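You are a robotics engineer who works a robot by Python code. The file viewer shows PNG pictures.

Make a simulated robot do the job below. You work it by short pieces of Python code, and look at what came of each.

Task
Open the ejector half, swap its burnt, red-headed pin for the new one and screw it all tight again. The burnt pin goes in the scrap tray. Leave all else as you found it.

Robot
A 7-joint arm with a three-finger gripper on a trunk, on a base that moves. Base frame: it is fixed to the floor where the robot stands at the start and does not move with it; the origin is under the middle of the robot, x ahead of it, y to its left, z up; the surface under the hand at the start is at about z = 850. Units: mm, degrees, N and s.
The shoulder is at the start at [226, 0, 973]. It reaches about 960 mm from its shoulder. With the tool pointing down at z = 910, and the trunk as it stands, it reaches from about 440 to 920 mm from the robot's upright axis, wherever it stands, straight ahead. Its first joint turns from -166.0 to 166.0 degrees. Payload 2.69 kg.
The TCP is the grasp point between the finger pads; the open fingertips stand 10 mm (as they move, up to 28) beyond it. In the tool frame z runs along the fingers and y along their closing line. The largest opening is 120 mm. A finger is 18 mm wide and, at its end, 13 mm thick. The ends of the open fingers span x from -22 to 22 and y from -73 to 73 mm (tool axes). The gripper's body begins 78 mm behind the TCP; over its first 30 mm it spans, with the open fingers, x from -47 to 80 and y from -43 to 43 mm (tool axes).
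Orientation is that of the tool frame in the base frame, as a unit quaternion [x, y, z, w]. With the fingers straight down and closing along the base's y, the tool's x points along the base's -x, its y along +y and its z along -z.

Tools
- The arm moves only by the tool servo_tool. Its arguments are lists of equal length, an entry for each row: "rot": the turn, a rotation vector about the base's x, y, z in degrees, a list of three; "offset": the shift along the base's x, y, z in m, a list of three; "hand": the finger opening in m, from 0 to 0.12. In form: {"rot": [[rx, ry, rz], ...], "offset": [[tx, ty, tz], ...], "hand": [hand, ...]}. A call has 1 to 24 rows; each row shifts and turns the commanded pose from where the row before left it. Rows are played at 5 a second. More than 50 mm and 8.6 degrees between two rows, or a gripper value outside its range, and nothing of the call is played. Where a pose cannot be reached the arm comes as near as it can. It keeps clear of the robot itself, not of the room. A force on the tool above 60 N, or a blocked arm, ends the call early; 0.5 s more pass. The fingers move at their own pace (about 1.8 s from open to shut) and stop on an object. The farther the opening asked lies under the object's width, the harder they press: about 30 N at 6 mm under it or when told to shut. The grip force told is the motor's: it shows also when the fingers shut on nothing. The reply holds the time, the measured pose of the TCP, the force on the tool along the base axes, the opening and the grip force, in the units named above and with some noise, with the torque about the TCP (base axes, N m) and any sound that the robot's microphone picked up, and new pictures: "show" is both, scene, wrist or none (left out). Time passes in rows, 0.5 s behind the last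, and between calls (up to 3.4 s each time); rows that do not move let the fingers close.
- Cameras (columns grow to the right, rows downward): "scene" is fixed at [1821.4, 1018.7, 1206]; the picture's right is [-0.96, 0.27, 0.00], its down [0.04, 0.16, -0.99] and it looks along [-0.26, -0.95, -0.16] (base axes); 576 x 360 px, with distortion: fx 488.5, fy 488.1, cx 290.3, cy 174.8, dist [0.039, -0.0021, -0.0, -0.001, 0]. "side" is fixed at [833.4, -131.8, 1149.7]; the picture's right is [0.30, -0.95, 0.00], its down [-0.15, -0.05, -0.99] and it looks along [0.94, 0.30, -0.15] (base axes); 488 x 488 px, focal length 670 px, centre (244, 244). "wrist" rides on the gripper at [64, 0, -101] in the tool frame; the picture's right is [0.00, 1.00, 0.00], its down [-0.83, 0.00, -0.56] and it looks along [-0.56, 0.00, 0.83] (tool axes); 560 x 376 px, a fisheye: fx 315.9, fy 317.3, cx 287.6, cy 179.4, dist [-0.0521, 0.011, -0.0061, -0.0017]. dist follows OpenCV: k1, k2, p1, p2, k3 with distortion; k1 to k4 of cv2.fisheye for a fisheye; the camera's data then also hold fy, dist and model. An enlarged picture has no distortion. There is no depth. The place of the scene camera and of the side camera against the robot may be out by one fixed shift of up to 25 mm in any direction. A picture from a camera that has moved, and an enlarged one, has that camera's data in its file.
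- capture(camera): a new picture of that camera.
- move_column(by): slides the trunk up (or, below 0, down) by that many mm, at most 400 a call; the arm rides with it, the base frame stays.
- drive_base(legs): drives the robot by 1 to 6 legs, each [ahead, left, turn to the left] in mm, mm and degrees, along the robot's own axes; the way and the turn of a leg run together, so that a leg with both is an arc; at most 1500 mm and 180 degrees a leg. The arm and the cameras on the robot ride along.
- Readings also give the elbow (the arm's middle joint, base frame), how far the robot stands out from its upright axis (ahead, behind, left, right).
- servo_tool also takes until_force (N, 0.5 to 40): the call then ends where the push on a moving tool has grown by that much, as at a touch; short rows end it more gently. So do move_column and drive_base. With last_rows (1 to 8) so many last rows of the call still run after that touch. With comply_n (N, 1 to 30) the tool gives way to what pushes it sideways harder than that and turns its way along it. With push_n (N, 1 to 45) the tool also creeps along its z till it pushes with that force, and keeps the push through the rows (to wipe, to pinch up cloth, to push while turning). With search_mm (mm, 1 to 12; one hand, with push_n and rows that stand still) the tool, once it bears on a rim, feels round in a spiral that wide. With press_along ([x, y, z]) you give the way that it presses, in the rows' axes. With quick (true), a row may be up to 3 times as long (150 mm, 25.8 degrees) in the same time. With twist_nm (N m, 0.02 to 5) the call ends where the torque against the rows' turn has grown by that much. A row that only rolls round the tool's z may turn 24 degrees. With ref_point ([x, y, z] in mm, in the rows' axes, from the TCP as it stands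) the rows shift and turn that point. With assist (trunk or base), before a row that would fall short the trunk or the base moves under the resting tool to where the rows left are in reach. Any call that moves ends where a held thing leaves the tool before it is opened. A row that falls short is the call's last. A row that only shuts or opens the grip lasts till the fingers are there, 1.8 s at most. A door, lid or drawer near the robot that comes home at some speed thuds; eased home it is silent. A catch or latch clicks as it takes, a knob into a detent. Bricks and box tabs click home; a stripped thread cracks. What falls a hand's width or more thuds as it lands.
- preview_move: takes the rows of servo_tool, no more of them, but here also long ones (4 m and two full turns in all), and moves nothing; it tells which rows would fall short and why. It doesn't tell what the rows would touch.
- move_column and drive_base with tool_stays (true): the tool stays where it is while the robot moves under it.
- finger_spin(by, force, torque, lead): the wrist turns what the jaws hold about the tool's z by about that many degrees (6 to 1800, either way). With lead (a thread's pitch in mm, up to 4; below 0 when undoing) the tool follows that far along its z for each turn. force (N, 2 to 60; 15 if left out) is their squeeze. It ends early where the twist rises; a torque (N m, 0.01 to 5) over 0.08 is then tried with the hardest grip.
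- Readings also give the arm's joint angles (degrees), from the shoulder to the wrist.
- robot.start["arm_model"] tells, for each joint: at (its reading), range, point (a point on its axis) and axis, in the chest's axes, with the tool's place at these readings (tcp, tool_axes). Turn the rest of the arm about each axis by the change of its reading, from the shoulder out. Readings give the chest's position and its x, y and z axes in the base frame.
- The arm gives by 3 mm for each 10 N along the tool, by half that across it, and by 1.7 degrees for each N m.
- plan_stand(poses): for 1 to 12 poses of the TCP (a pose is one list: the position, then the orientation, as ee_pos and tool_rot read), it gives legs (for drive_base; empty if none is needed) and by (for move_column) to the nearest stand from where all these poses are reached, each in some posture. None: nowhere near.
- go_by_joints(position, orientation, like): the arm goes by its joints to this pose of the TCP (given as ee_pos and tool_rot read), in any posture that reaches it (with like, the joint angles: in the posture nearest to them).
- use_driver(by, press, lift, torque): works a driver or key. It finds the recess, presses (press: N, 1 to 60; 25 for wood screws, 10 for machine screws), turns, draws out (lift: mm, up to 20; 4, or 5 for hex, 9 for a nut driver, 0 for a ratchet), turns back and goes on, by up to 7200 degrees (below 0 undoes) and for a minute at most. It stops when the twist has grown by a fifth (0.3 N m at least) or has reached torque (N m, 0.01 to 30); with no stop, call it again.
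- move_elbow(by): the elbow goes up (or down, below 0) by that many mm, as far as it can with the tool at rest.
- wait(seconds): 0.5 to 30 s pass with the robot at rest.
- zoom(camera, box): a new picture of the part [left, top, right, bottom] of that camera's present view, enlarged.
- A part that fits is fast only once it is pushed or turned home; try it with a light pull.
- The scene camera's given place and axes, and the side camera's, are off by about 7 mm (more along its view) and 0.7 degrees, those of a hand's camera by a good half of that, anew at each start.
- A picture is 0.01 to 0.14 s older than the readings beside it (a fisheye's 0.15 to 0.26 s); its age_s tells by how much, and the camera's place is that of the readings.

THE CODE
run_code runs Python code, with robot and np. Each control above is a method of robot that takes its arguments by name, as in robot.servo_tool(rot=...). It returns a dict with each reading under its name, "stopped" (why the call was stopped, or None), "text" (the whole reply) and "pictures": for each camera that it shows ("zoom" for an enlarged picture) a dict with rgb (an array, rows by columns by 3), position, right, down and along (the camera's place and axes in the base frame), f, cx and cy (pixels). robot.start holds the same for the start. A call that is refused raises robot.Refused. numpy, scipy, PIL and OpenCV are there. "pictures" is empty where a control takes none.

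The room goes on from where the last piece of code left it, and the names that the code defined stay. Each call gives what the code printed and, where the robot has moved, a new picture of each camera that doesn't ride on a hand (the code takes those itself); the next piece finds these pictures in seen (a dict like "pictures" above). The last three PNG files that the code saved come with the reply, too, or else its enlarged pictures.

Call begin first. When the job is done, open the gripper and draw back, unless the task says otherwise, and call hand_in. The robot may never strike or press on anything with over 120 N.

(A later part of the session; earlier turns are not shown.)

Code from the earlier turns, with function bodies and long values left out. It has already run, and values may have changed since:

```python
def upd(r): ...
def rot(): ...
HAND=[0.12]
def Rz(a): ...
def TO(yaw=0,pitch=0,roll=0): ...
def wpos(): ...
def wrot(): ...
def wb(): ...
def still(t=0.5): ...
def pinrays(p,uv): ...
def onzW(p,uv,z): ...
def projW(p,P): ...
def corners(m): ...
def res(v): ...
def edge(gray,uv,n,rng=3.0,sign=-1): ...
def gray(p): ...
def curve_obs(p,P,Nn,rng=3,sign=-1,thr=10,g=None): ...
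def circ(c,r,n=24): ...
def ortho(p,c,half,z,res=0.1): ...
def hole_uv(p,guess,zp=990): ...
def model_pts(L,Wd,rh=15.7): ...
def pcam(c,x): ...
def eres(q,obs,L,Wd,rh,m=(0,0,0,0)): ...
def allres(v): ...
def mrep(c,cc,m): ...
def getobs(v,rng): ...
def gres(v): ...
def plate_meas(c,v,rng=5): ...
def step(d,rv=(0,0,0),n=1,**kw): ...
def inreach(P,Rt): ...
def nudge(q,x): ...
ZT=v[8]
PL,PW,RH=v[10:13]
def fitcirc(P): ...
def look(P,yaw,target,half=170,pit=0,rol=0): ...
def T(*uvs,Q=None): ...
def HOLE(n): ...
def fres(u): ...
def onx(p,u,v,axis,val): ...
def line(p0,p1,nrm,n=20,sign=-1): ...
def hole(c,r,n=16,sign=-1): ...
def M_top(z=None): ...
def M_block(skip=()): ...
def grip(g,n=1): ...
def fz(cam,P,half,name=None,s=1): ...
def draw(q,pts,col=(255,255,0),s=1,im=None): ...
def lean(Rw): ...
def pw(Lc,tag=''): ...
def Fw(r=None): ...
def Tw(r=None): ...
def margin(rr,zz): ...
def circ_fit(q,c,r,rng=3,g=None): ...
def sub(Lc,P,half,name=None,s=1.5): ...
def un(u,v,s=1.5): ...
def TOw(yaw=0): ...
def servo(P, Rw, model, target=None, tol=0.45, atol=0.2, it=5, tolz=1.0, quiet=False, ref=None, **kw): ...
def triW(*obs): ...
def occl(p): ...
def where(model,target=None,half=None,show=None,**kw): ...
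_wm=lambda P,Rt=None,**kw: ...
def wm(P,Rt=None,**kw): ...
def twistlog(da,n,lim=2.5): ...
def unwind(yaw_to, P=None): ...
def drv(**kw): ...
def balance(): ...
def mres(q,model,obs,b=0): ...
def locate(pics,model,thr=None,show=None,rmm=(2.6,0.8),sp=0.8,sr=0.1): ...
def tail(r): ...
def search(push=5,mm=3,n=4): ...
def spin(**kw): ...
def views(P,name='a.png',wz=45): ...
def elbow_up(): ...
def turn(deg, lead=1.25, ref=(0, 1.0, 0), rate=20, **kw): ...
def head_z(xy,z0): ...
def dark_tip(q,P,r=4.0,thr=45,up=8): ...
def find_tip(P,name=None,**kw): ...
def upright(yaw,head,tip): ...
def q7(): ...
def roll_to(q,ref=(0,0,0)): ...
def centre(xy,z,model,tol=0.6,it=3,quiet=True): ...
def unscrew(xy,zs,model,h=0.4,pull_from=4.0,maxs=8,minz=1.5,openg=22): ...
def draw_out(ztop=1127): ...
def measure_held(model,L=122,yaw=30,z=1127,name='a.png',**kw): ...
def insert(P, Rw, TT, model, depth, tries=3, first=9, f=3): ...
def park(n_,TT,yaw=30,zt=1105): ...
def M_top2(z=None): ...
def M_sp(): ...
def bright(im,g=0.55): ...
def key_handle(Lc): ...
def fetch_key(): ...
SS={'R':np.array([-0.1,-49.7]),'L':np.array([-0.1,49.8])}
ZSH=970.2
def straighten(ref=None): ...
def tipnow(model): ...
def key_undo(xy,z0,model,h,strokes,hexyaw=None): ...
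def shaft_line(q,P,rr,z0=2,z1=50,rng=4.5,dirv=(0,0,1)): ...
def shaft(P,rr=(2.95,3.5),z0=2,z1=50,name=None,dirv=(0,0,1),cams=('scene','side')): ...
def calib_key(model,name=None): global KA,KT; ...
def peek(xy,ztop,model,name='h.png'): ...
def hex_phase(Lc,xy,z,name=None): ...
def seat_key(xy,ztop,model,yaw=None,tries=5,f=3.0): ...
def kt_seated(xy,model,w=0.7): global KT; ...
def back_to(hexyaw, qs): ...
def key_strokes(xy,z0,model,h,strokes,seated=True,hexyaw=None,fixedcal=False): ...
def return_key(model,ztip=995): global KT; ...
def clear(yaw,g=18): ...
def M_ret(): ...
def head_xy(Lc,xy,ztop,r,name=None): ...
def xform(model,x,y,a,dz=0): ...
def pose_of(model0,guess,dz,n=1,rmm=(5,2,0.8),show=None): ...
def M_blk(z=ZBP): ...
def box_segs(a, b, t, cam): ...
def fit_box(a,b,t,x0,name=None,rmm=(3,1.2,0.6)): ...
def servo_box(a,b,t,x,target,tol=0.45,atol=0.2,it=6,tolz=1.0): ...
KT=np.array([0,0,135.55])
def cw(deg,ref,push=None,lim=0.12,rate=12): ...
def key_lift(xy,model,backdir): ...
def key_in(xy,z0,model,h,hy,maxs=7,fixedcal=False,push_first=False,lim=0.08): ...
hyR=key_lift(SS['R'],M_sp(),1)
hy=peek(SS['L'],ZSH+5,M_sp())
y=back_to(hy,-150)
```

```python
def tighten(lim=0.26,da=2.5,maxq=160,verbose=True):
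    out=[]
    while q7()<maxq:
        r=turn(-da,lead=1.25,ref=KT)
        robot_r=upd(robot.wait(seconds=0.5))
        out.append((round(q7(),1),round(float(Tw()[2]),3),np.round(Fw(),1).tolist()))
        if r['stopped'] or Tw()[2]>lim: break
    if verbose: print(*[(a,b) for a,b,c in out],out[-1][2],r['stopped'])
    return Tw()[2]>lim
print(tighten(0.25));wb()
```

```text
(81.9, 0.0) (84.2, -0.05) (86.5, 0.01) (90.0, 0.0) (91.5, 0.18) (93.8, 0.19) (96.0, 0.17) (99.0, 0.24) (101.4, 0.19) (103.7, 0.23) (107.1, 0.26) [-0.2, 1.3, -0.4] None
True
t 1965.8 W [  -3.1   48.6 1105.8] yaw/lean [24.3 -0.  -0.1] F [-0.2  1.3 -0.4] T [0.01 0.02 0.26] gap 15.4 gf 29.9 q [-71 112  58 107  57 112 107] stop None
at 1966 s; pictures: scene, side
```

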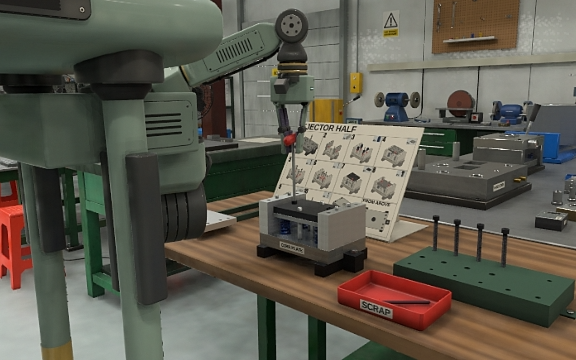

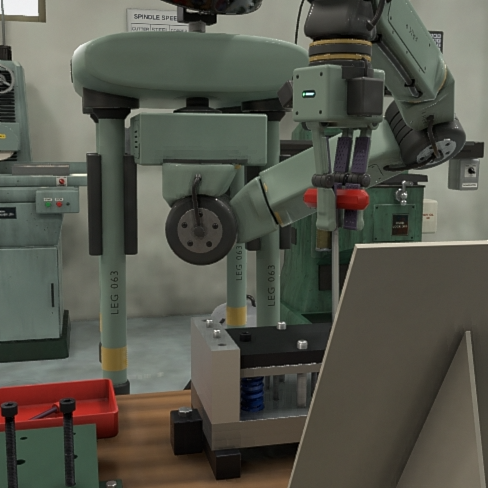

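```python
for i in range(3):
    still();wb()
tp,Lc=tipnow(M_sp());print(tp,Lc['tcp'],Lc['n'])
fz('scene',[0,50,985],45,'a.png',4)
fz('side',[0,0,985],70,'b.png',4)
```

```text
t 1966.3 W [  -3.1   48.6 1105.8] yaw/lean [24.3 -0.  -0.1] F [0.1 0.8 0.4] T [0.02 0.03 0.24] gap 15.4 gf 29.4 q [-71 112  58 107  57 112 107] stop None
t 1966.8 W [  -3.1   48.6 1105.8] yaw/lean [24.2 -0.  -0.1] F [-0.2 -0.8  0.6] T [0.03 0.07 0.24] gap 15.4 gf 30.1 q [-71 112  58 107  57 112 107] stop None
t 1967.3 W [  -3.1   48.6 1105.8] yaw/lean [24.2 -0.  -0.1] F [-0.2  1.   0.9] T [ 0.03 -0.02  0.2 ] gap 15.4 gf 30.2 q [-71 112  58 107  57 112 107] stop None
[ -0.563  49.455 968.948] [  -3.737   47.635 1104.485] 81
at 1967 s; pictures: scene, side, b.png
```

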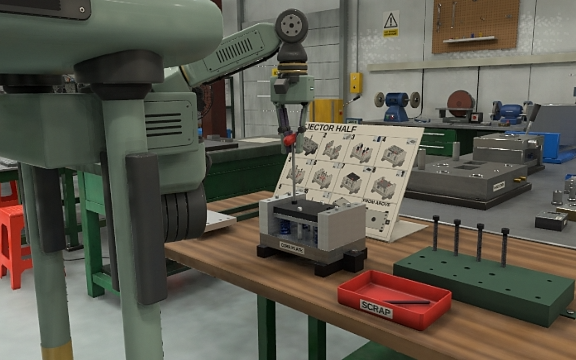

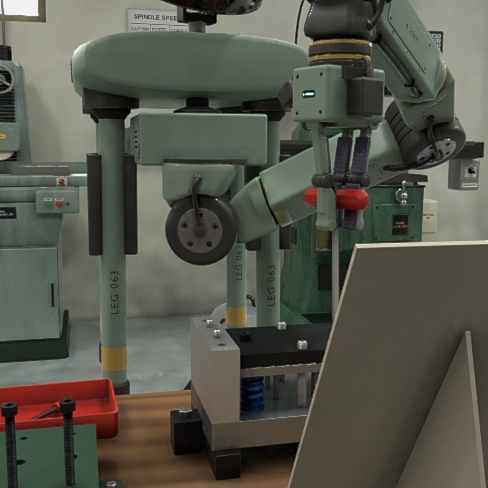

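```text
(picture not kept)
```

```python
turn(5,lead=0,ref=KT);still();wb()
r=step((0,0,-5),n=5,until_force=3);still();wb()
tp,Lc=tipnow(M_sp());print(tp)
```

```text
t 1968.4 W [  -2.8   47.5 1105.9] yaw/lean [28.7  0.2 -0.2] F [-1.3  0.1 -0.6] T [0.04 0.09 0.02] gap 15.4 gf 30.1 q [-71 113  58 107  57 111 103] stop None
t 1970.6 W [  -2.7   47.9 1103.7] yaw/lean [28.8 -0.  -0.2] F [-0.2 -0.3 -0.3] T [ 0.   -0.04  0.02] gap 15.4 gf 29.8 q [-71 113  58 107  57 111 103] stop None
[ -0.528  49.44  966.44 ]
at 1971 s; pictures: scene, side, 3568_zoom.png, 3569_zoom.png
```

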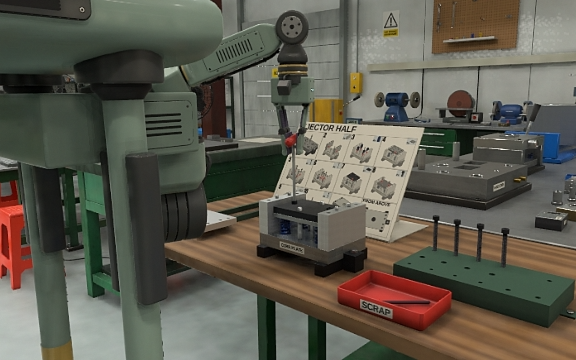

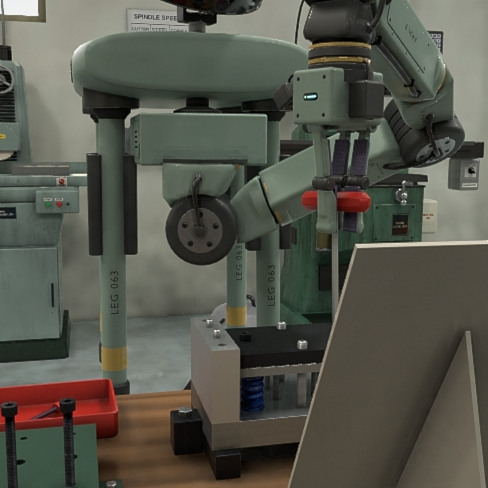

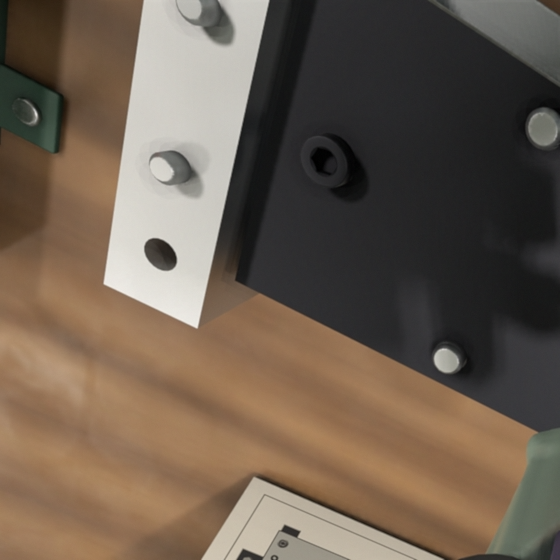

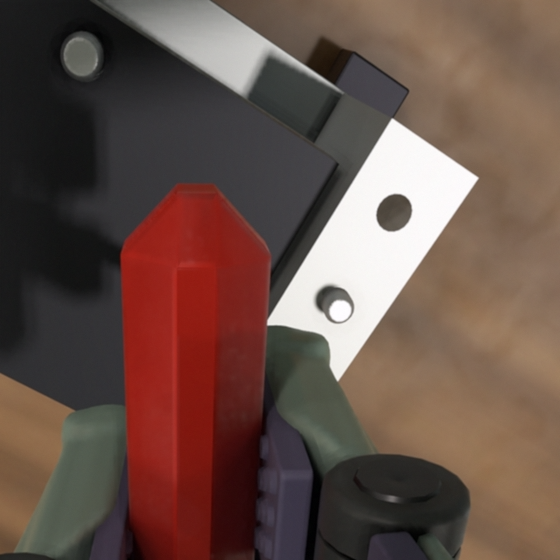

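```python
r=step((0,0,-2.5),n=3,until_force=3);still();wb()
def meanT(t=1.5):
    v=[]
    for i in range(3):
        still(0.5);v.append(Tw()[2])
    return float(np.mean(v))
def tighten(lim=0.26,da=3,maxq=160):
    out=[];z0=wpos()[2];ok=False
    while q7()<maxq:
        dz=np.clip(z0-wpos()[2],-1.0,0.3)
        rp=rot().apply(KT)
        r=upd(robot.servo_tool(rot=[[0,0,-da]],offset=[[0,0,dz/1000]],hand=[HAND[0]],ref_point=list(rp)))
        T=meanT()
        out.append((round(q7(),1),round(T,3),round(float(wpos()[2]-z0),1)))
        if r['stopped'] or T>lim: ok=T>lim;break
    print(*out,Fw().round(1),r['stopped'])
    return ok
print(tighten(0.26));wb();print(tipnow(M_sp())[0])
```

```text
t 1972.0 W [  -3.    49.5 1100.9] yaw/lean [28.8 -0.1  0. ] F [1.2 0.4 1.6] T [-0.09 -0.17 -0.01] gap 15.4 gf 30.3 q [-72 112  58 108  57 111 103] stop None
(105.0, 0.18, 2.4) (107.3, 0.263, 2.4) [2.  1.7 5.3] None
True
t 1976.2 W [  -3.5   49.6 1103.3] yaw/lean [23.7 -0.1 -0.2] F [2.  1.7 5.3] T [-0.09 -0.18  0.24] gap 15.4 gf 30.1 q [-71 111  57 108  58 112 107] stop None
[ -0.887  50.095 965.761]
at 1976 s; pictures: scene, side, 3582_zoom.png, 3583_zoom.png
```

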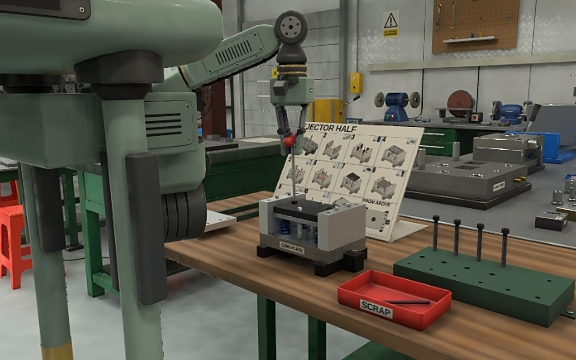

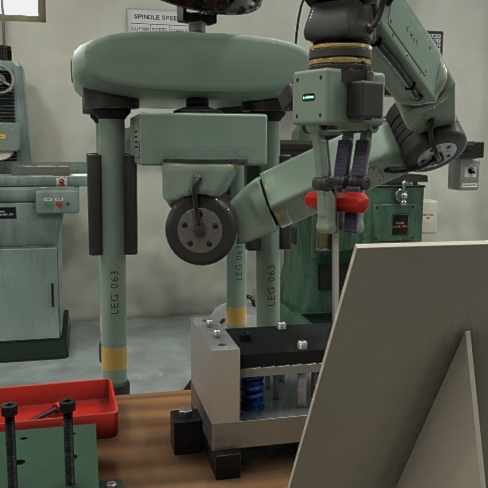

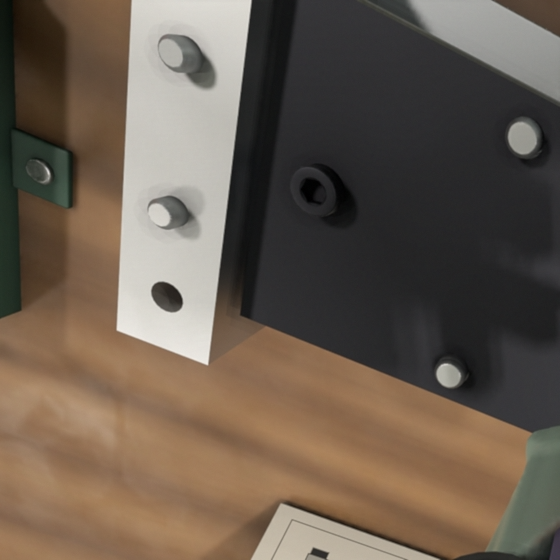

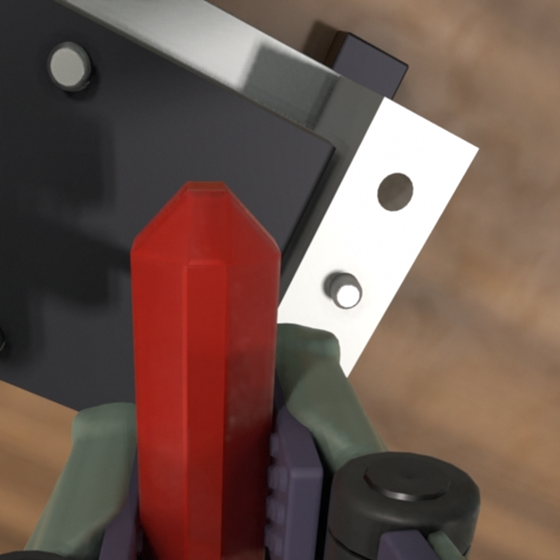

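```python
print(tighten(0.285,da=3));wb()
hyL=key_lift(SS['L'],M_sp(),1);print(hyL);wb()
step((0,0,18),n=3);still();wb()
```

```text
(110.9, 0.237, -1.7) (113.5, 0.297, -1.7) [3.5 1.6 6.2] None
True
t 1980.3 W [  -3.5   49.4 1101.6] yaw/lean [17.8 -0.1 -0.1] F [3.5 1.6 6.2] T [-0.07 -0.23  0.26] gap 15.4 gf 29.9 q [-71 112  57 108  58 111 114] stop None
20.58612236529487
t 1982.9 W [  -4.    48.9 1109.7] yaw/lean [20.8 -0.2 -0.1] F [ 0.4  0.3 -0.1] T [-0.02  0.01  0.  ] gap 15.4 gf 29.4 q [-71 113  57 106  57 112 111] stop None
t 1985.0 W [  -5.9   48.7 1128.2] yaw/lean [20.8 -0.2 -0.1] F [ 0.6 -0.2 -0.7] T [-0.01  0.02 -0.03] gap 15.4 gf 29.8 q [-71 114  56 104  56 113 111] stop None
at 1985 s; pictures: scene, side, 3596_zoom.png, 3597_zoom.png
```

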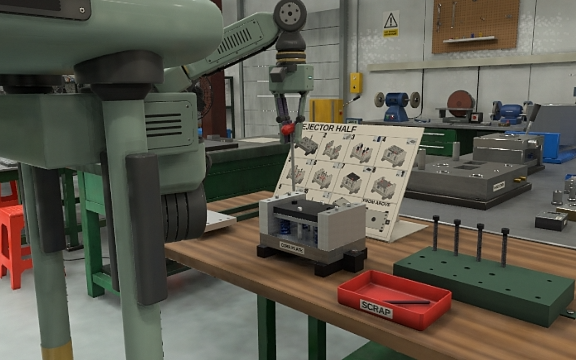

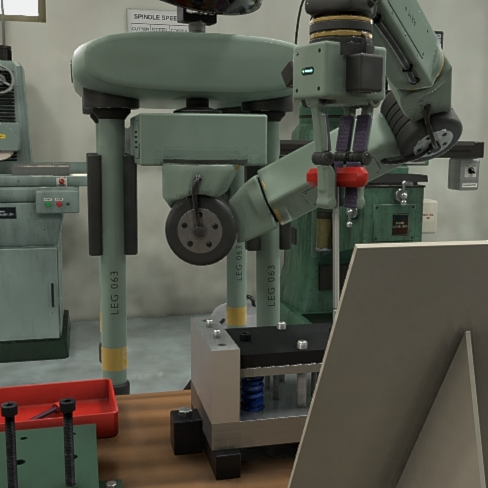

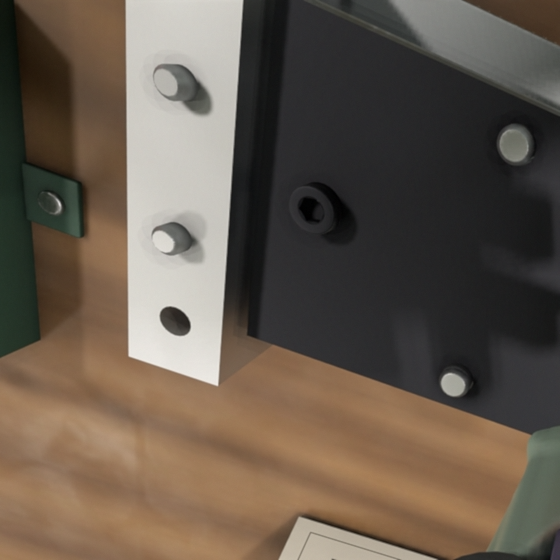

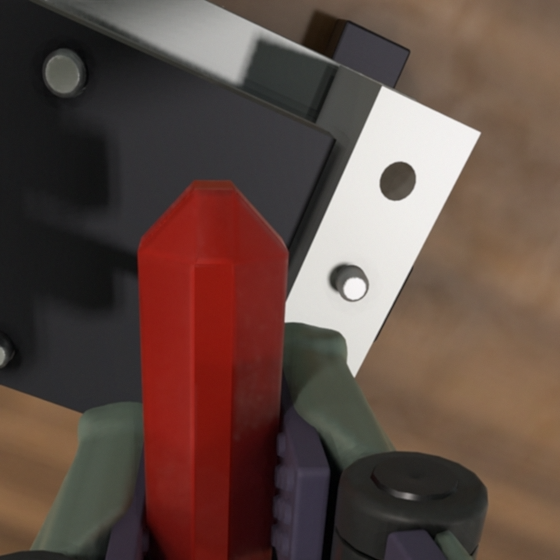

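```python
y=wrot()[0]
wm([-20,-60,995+KT[2]],TO(y));still()
y=back_to(hyR,30);elbow_up();calib_key(M_sp());wb()
d,tp=seat_key(SS['R'],ZSH,M_sp(),y);print(d,tp);wb()
```

```text
KT [ -4.81  -1.03 135.53] axis [-0.043 -0.003  0.999] [3.0, 3.1] fit 78 85 yaw 103.0
t 1988.8 W [ -11.1  -63.6 1130.5] yaw/lean [102.6   0.1   0.1] F [ 0.3 -0.2  0.5] T [-0.03 -0.02 -0.02] gap 15.4 gf 30.2 q [-59 120  58 105  50 108  16] stop None
   on top -0.2 [-1.1  0.3] [-0.3  0.3 -1.2]
3.5029379479033196 [ -0.318 -49.622 966.697]
t 2004.9 W [   0.4  -53.3 1102.9] yaw/lean [102.6   0.1   0.4] F [ 0.   0.  -0.3] T [-0.06 -0.04 -0.02] gap 15.4 gf 30.0 q [-59 117  60 108  54 106  17] stop None
at 2005 s; pictures: scene, side, 3658_zoom.png, 3662_zoom.png, 3666_zoom.png
```

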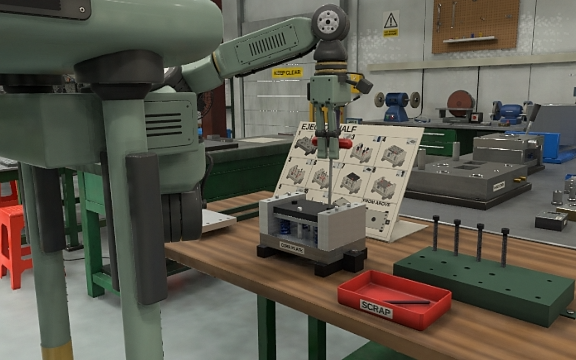

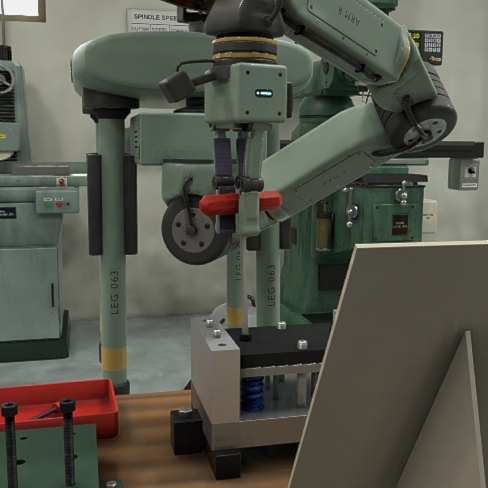

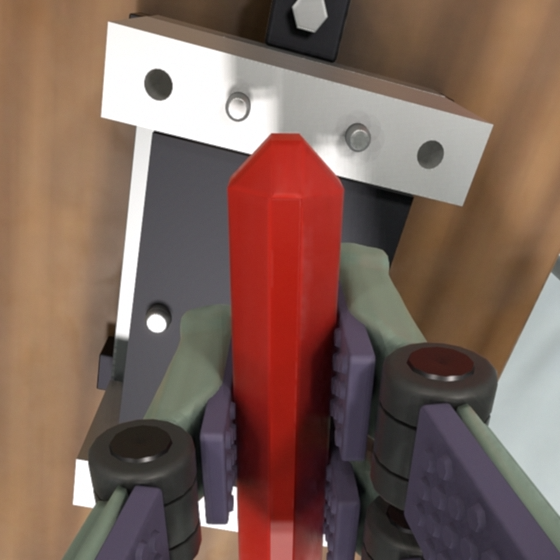

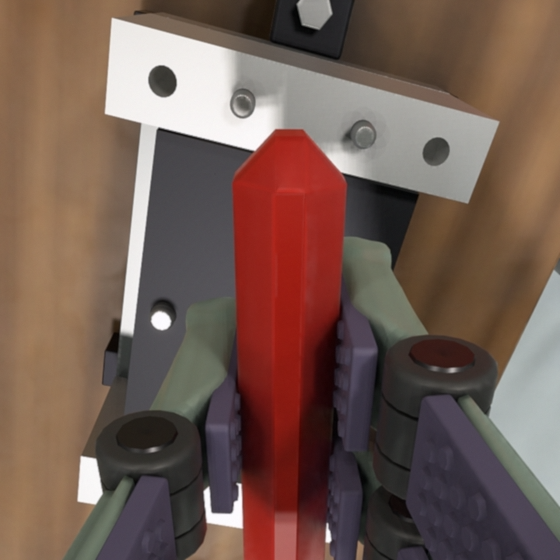

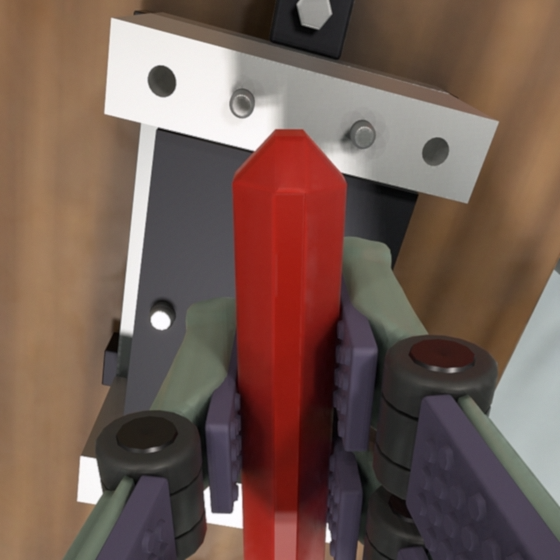

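```python
def tighten(lim=0.275,da=3,maxq=160,nmax=40):
    out=[];ok=False;hits=0
    while q7()<maxq and len(out)<nmax:
        fz_=Fw()[2]
        dz=-0.4 if fz_<1.5 else (0.5 if fz_>5 else 0)
        rp=rot().apply(KT)
        r=upd(robot.servo_tool(rot=[[0,0,-da]],offset=[[0,0,dz/1000]],hand=[HAND[0]],ref_point=list(rp)))
        T=meanT()
        out.append((round(q7(),1),round(T,3),round(float(Fw()[2]),1)))
        if r['stopped'] or T>lim: ok=T>lim;break
    print(*out,Fw().round(1),r['stopped'])
    return ok
print(tighten(0.275,da=4));wb();print(tipnow(M_sp())[0])
```

```text
(20.2, 0.0, -0.4) (23.4, 0.08, 0.3) (26.8, 0.06, 0.8) (30.2, 0.123, 2.4) (33.7, 0.11, 2.1) (36.9, 0.17, 2.1) (40.5, 0.167, 3.6) (44.0, 0.21, 3.6) (48.3, 0.21, 3.5) (52.0, 0.187, 3.5) (56.4, 0.187, 3.2) (59.9, 0.197, 2.8) (64.2, 0.257, 3.6) (68.9, 0.247, 2.2) (71.9, 0.283, 3.1) [1.4 0.2 3.1] None
True
t 2036.4 W [  -3.3  -51.9 1103.1] yaw/lean [43.3  0.2  0.1] F [1.4 0.2 3.1] T [-0.05 -0.14  0.28] gap 15.4 gf 30.0 q [-56 112  57 108  57 112  72] stop None
[  0.038 -49.503 966.904]
at 2036 s; pictures: scene, side, 3729_zoom.png
```

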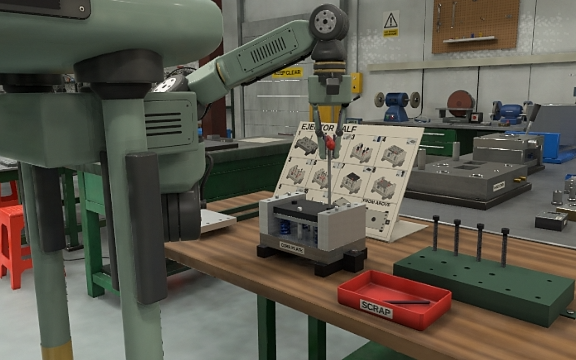

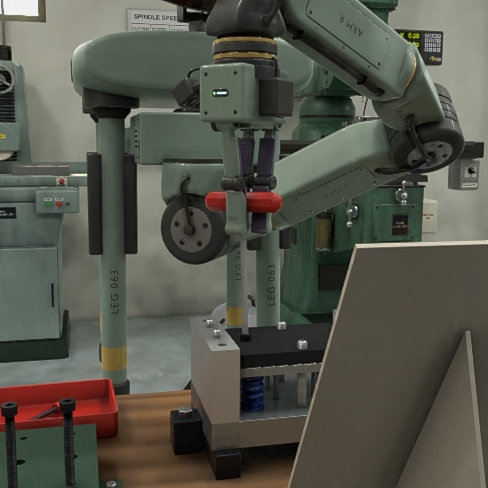

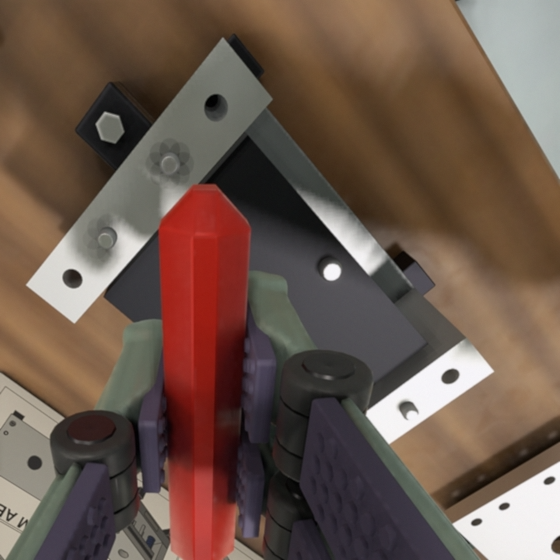

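```python
hyR=key_lift(SS['R'],M_sp(),1);print(hyR)
step((0,0,22),n=3);still();wb()
fz('scene',[0,0,960],85,'a.png',2)
fz('side',[0,-25,960],50,'b.png',2)
```

```text
46.39667311546858
t 2040.8 W [  -2.8  -52.2 1133.2] yaw/lean [46.4  0.2 -0.1] F [ 0.5  0.3 -0.9] T [0.02 0.03 0.01] gap 15.4 gf 29.9 q [-55 114  55 104  55 114  70] stop None
at 2041 s; pictures: scene, side, a.png, b.png
```

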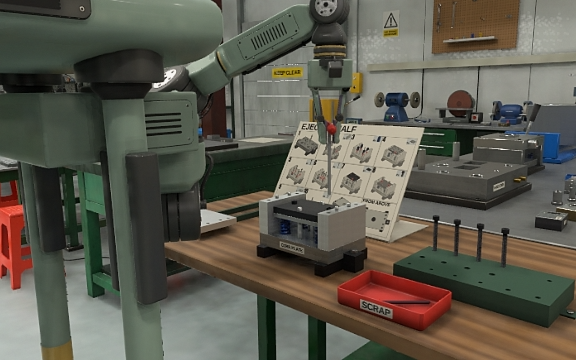

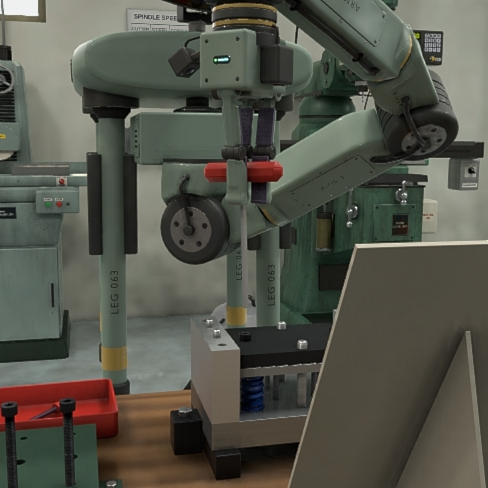

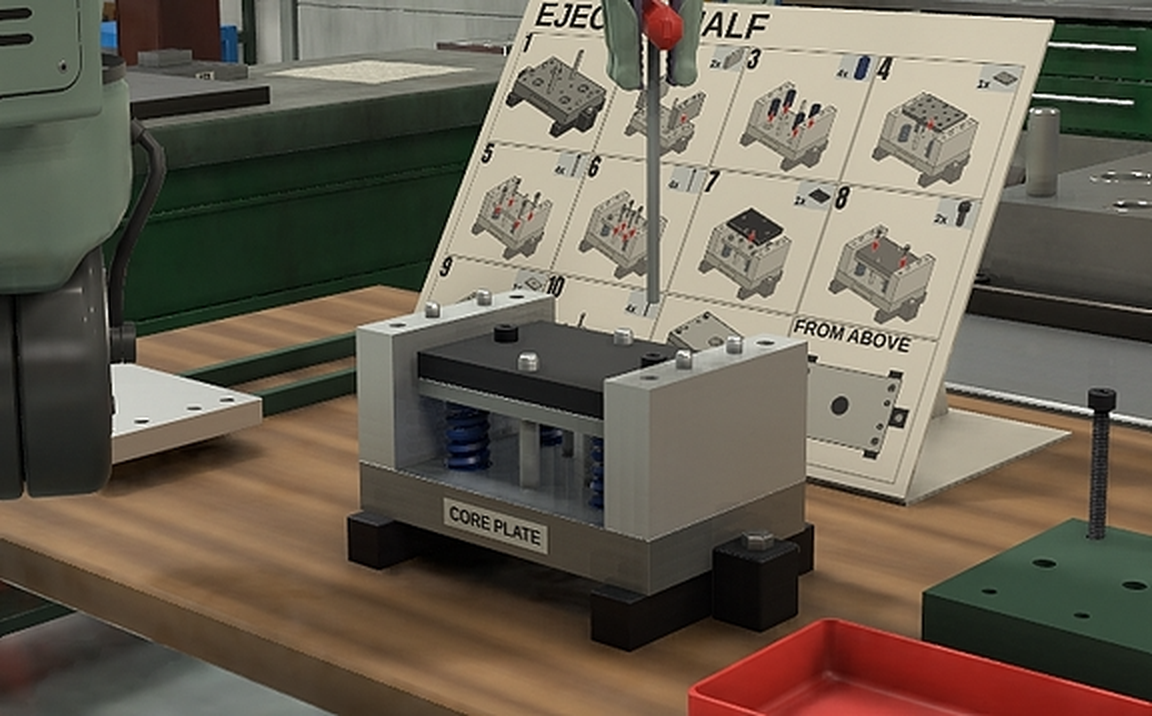

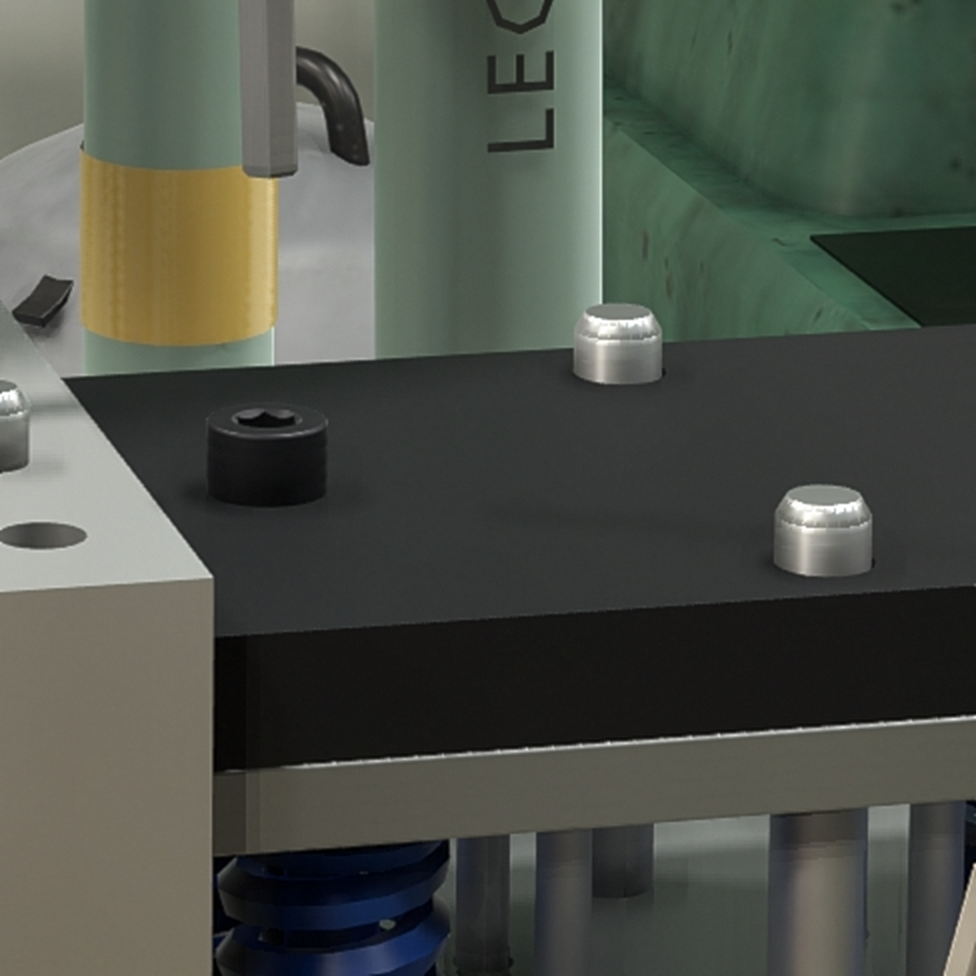

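```python
return_key(M_sp());wb()
fz('scene',[60,-400,940],130,'a.png',2)
```

```text
KT [ -4.58  -0.66 135.53] axis [-0.039 -0.007  0.999] [3.3, 3.25] fit 106 109 yaw -0.0
KT [ -4.58  -0.66 135.53] axis [-0.039 -0.007  0.999] [3.3, 3.25] fit 106 109 yaw -0.0
try 0 tip-P [ 0.7 -1.5  1.8] stopped True F [ 0.1  0.4 -0.5]
try 1 tip-P [-0.3 -0.5 -9.6] stopped False F [-0.1  0.9 -0.3]
end tip-P [  0.4  -0.2 -28.3] stopped True F [ 0.5  0.  -1. ] gap 15.4
handle at [ 104.8 -444.5  994.8]
t 2068.1 W [ 106.7 -445.7 1052.7] yaw/lean [-0.2  1.9 -0.3] F [-0.3 -0.1  0.4] T [ 0.02 -0.01 -0.04] gap 40.0 gf 0.2 q [ 17 112  89  44  73 108 116] stop None
at 2068 s; pictures: scene, side, k.png, a.png
```

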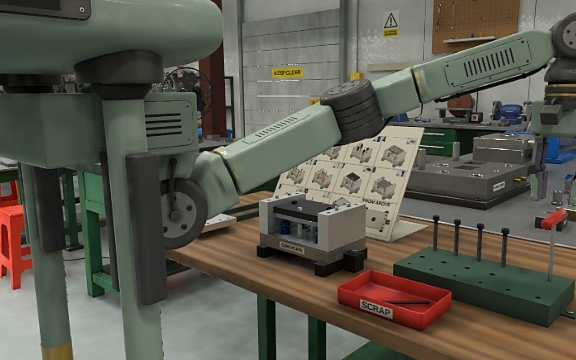

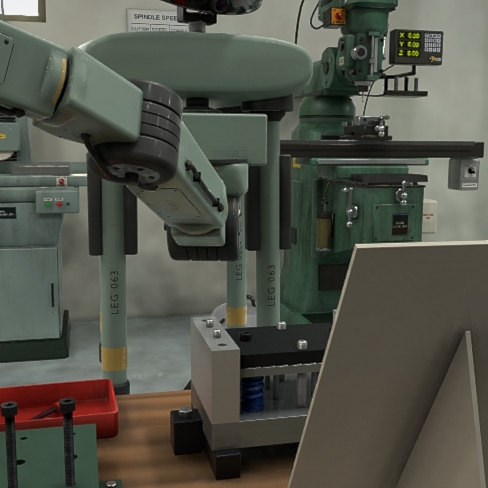

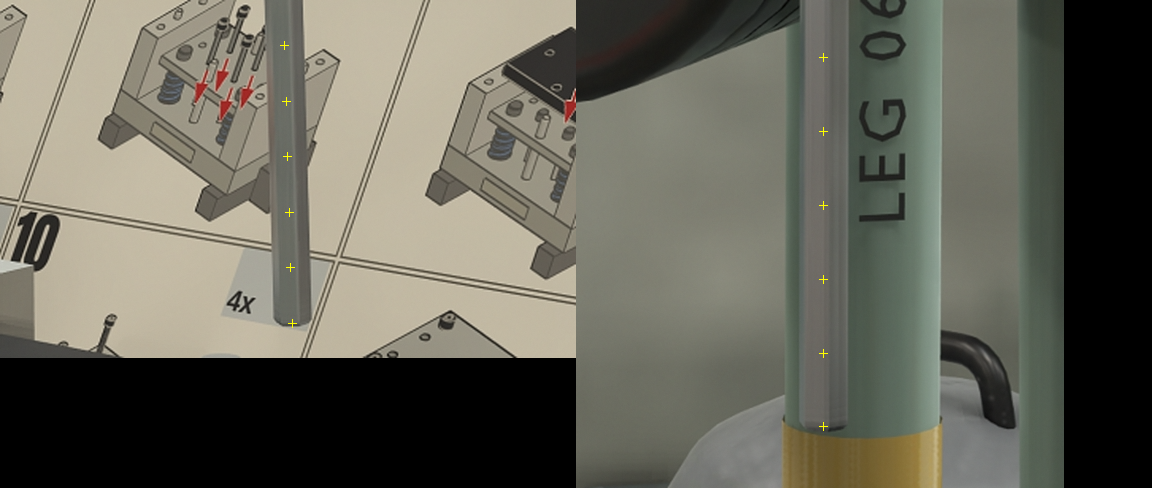

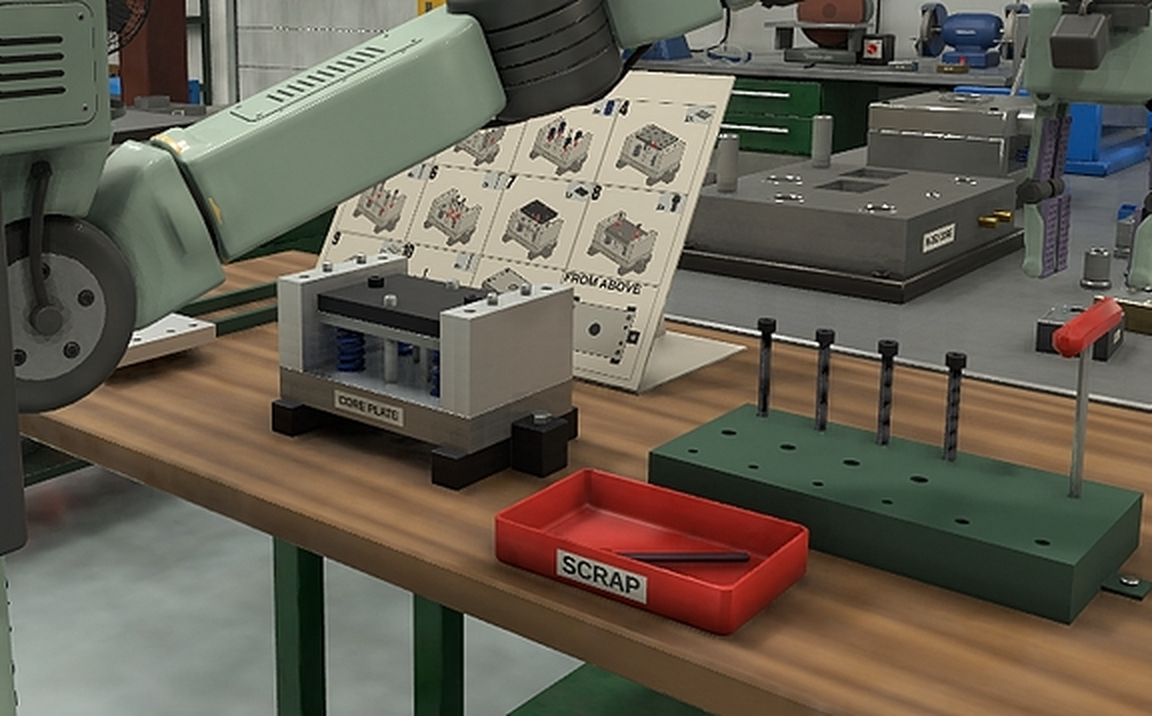

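```python
wm([80,-420,1110],TO(0));wm([-40,-200,1110],TO(30));wm([-70,0,1100],TO(60));wm([-70,200,1080],TO(90));wm([-68,388,1010],TO(90));still();wb()
```

```text
t 2079.0 W [ -63.2  389.3 1009.6] yaw/lean [89.8 -0.2 -0.1] F [-0.6  0.6 -0.2] T [-0.02  0.01  0.  ] gap 40.0 gf 0.0 q [-100  106   75   90   74  104   96] stop None
at 2079 s; pictures: scene, side
```

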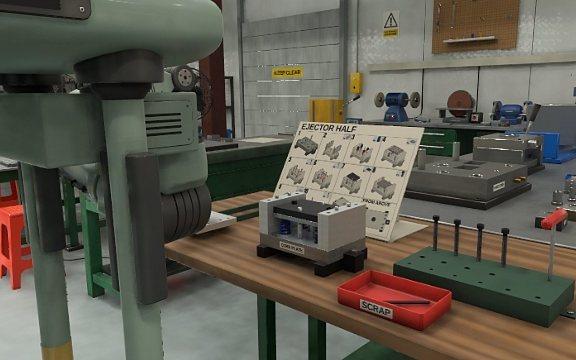

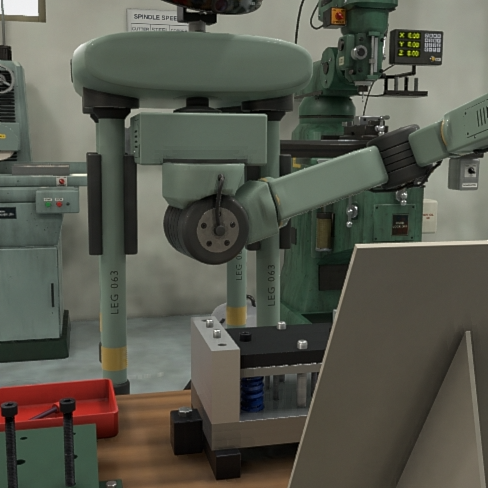

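```python
grip(60);wm([-68,388,960],TO(90));still()
g=pose_of(M_top2(),[-30,388,0],882.5-ZT,show='p.png');wb()
print(PW,PL)
```

```text
pose [-30.53 386.62  -0.43] fit 117 125 nudge [-0.21 -0.55  0.76  0.08 -0.01 -0.01  0.17]
t 2081.6 W [-69.3 387.3 959.4] yaw/lean [89.8  0.3  0.2] F [ 0.4  0.3 -1. ] T [-0.    0.01  0.01] gap 59.9 gf 0.2 q [-102  102   78   95   76  101   95] stop None
125.04400808435307 194.9820089807239
at 2082 s; pictures: scene, side, p.png
```

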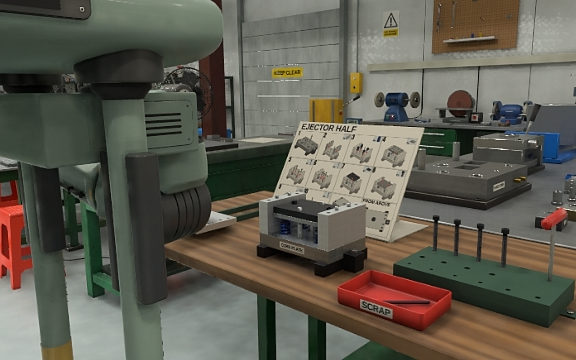

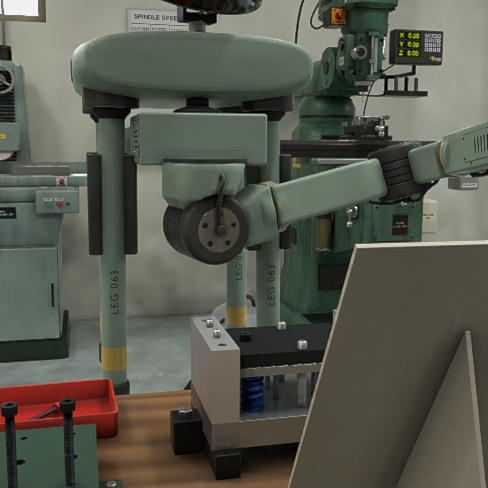

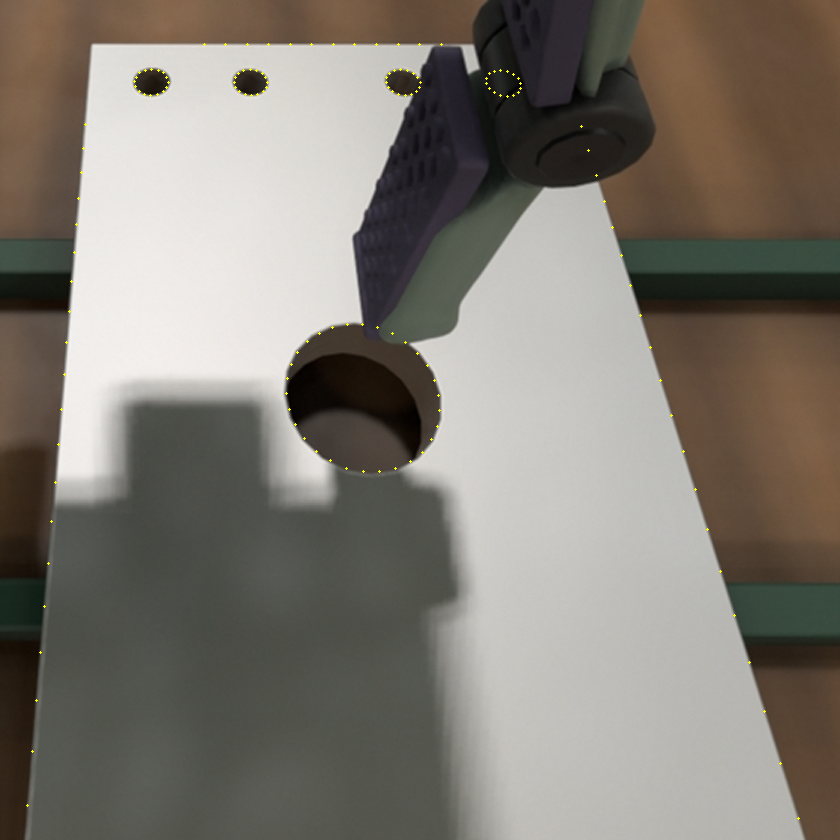

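```python
MP=xform(M_top2(),*g,882.5-ZT)
pxy=g[:2]+Rz(g[2]).apply([-37.8,0,0])[:2]
Lc=servo([*pxy,917],TOw(90+g[2]),MP,sp=1.5)
r=step((0,0,-25),n=10,until_force=4);still();wb()
Lc=where(MP,sp=1.5,show='p.png');pw(Lc,'down');print(Lc['tcp']-[*g[:2],882.5])
```

```text
servo it5 err [-0.69 -0.02  0.97] true [-67.64 386.92 916.03] [89.71 -0.07 -0.18] read [-67.  388.8 915.7] fit 120 122 0.06
t 2090.5 W [-67.  389.5 891.5] yaw/lean [89.7 -0.2 -0.1] F [-0.4 -0.5 -0.7] T [-0.02  0.03  0.01] gap 59.9 gf 0.1 q [-103   97   83   99   82   96   94] stop None
down true [-68.61 387.47 891.76] [89.73 -0.04 -0.19] read [-67.  389.5 891.5] fit 119 126 0.07
[-38.08    0.858   9.259]
at 2091 s; pictures: scene, side, p.png
```

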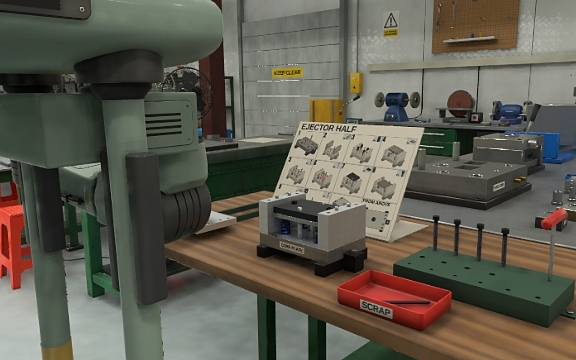

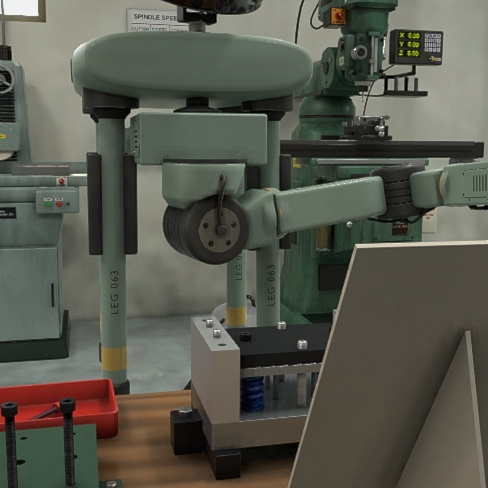

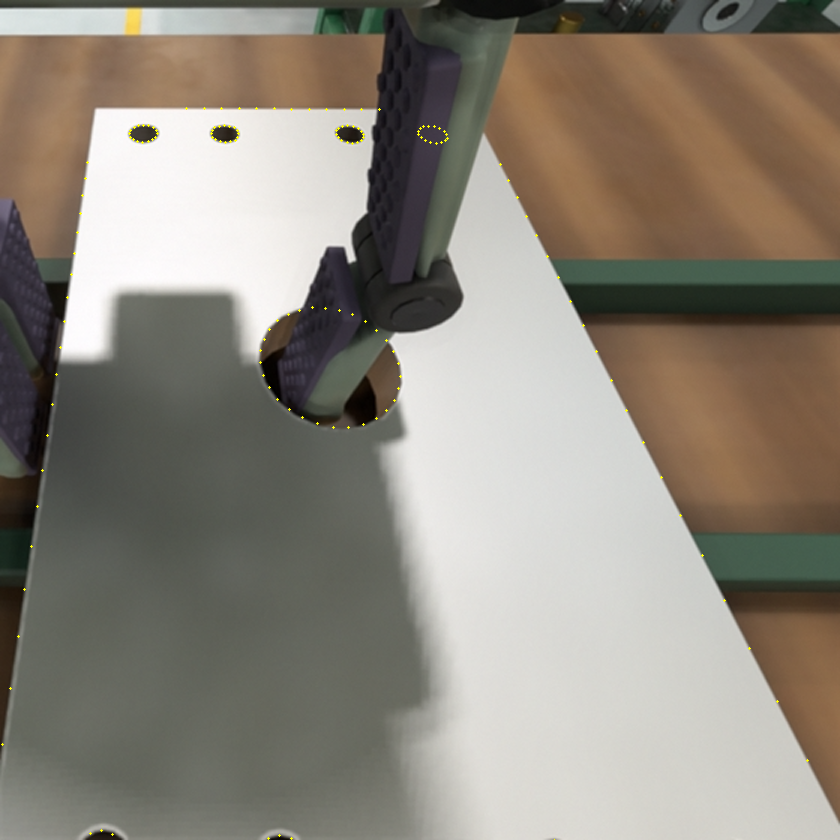

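```python
grip(0);grip(0);still();wb()
r=step((0,0,15),n=6);still(1);wb()
still(2);wb()
c=wpos();Lc=where(xform(M_top2(),c[0]+39.7-1.5,c[1]-2.5,-0.3,c[2]-9.3-ZT),sp=4,sr=2,rmm=(5,2,.8),show='p.png');print(Lc['n'],Lc['N'],Lc['x'].round(2))
```

```text
t 2092.5 W [-68.2 389.6 891.1] yaw/lean [89.7  0.1 -0.1] F [-0.4 -0.5 -0.5] T [ 0.11 -0.23 -0.1 ] gap 47.1 gf 30.5 q [-103   97   83   99   82   96   94] stop None
t 2095.2 W [-66.4 389.9 904.8] yaw/lean [89.7  0.2 -0. ] F [ -0.1   0.1 -10.7] T [0.01 0.42 0.  ] gap 47.1 gf 29.6 q [-103   98   82   98   81   97   94] stop None
t 2097.2 W [-66.5 389.8 904.7] yaw/lean [89.7  0.2 -0. ] F [  0.2  -0.5 -10.6] T [0.02 0.42 0.01] gap 47.1 gf 29.6 q [-103   98   82   98   81   97   94] stop None
95 105 [-1.26 -1.43 -1.23  0.17 -0.43 -0.01  0.11]
at 2097 s; pictures: scene, side, p.png
```

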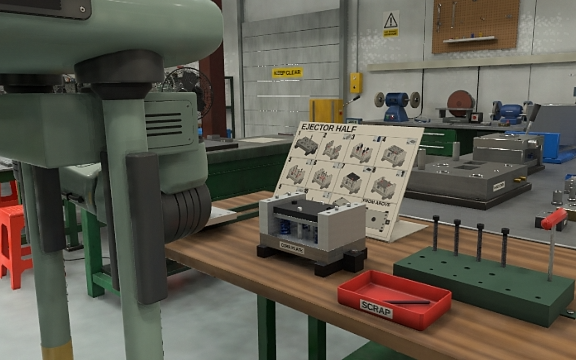

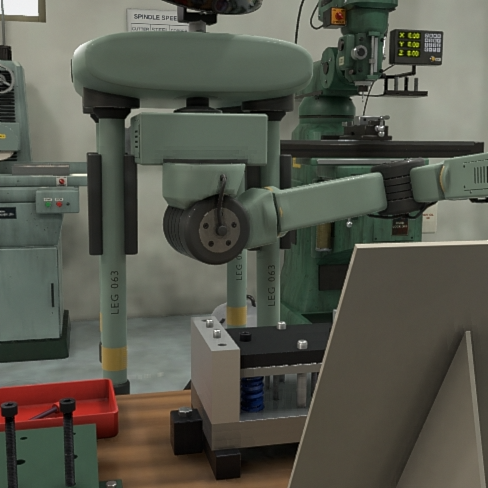

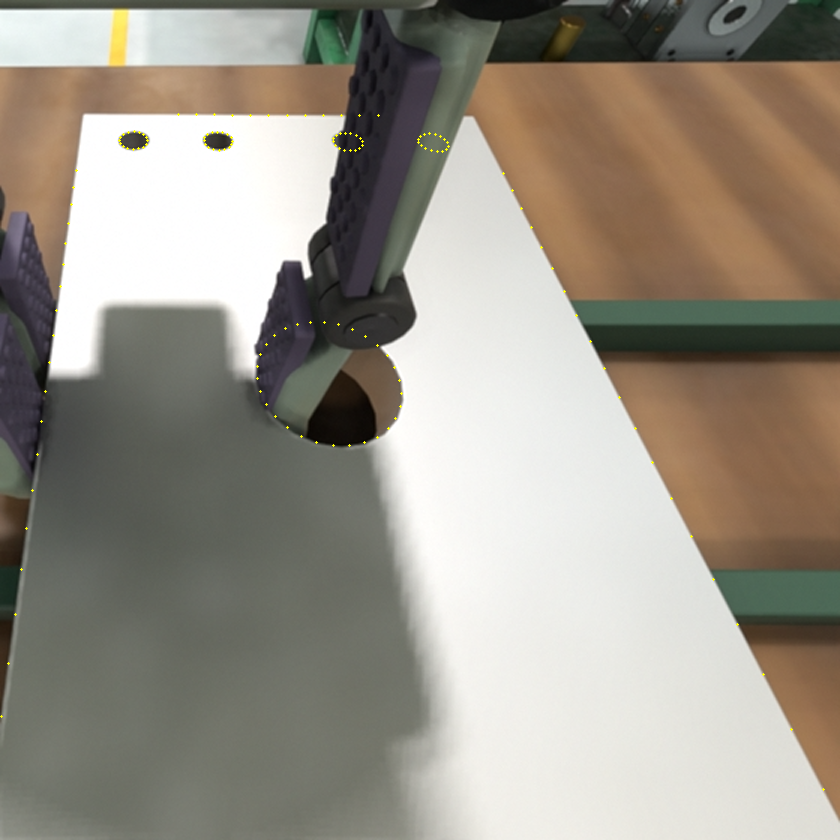

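```python
wm([-60,388,1045],TO(90),step=10);wb()
wm([-39.7,0,1045],TO(90),step=12);still(1);wb()
wm([-39.7,0,1028],TO(90),step=5);still(1);wb()
c=wpos();x=fit_box(PW/2,PL/2,16.8,[c[0]+39.7,c[1],c[2]-9.3,0,0,0],'b.png',rmm=(4,2,1,0.6))
```

```text
t 2101.0 W [ -61.2  385.9 1044.2] yaw/lean [90.2  0.  -0.3] F [ -0.4   0.7 -11.8] T [ 0.01  0.43 -0.01] gap 47.1 gf 29.8 q [-99 109  73  87  72 107  96] stop None
t 2109.9 W [ -41.7    0.6 1047.1] yaw/lean [89.9 -0.   0.3] F [ -0.1   0.4 -10.7] T [-0.04  0.41  0.03] gap 47.1 gf 30.5 q [-75 115  61 121  53  98  35] stop None
t 2112.7 W [ -39.7    0.2 1028.8] yaw/lean [89.9 -0.   0.3] F [  0.1  -0.2 -11.1] T [ 0.02  0.46 -0.01] gap 47.1 gf 29.7 q [-75 114  63 123  55  97  34] stop None
box [   0.02   -1.2  1018.14   -0.17    1.16    0.02] inl 152 203
at 2113 s; pictures: scene, side, b.png
```

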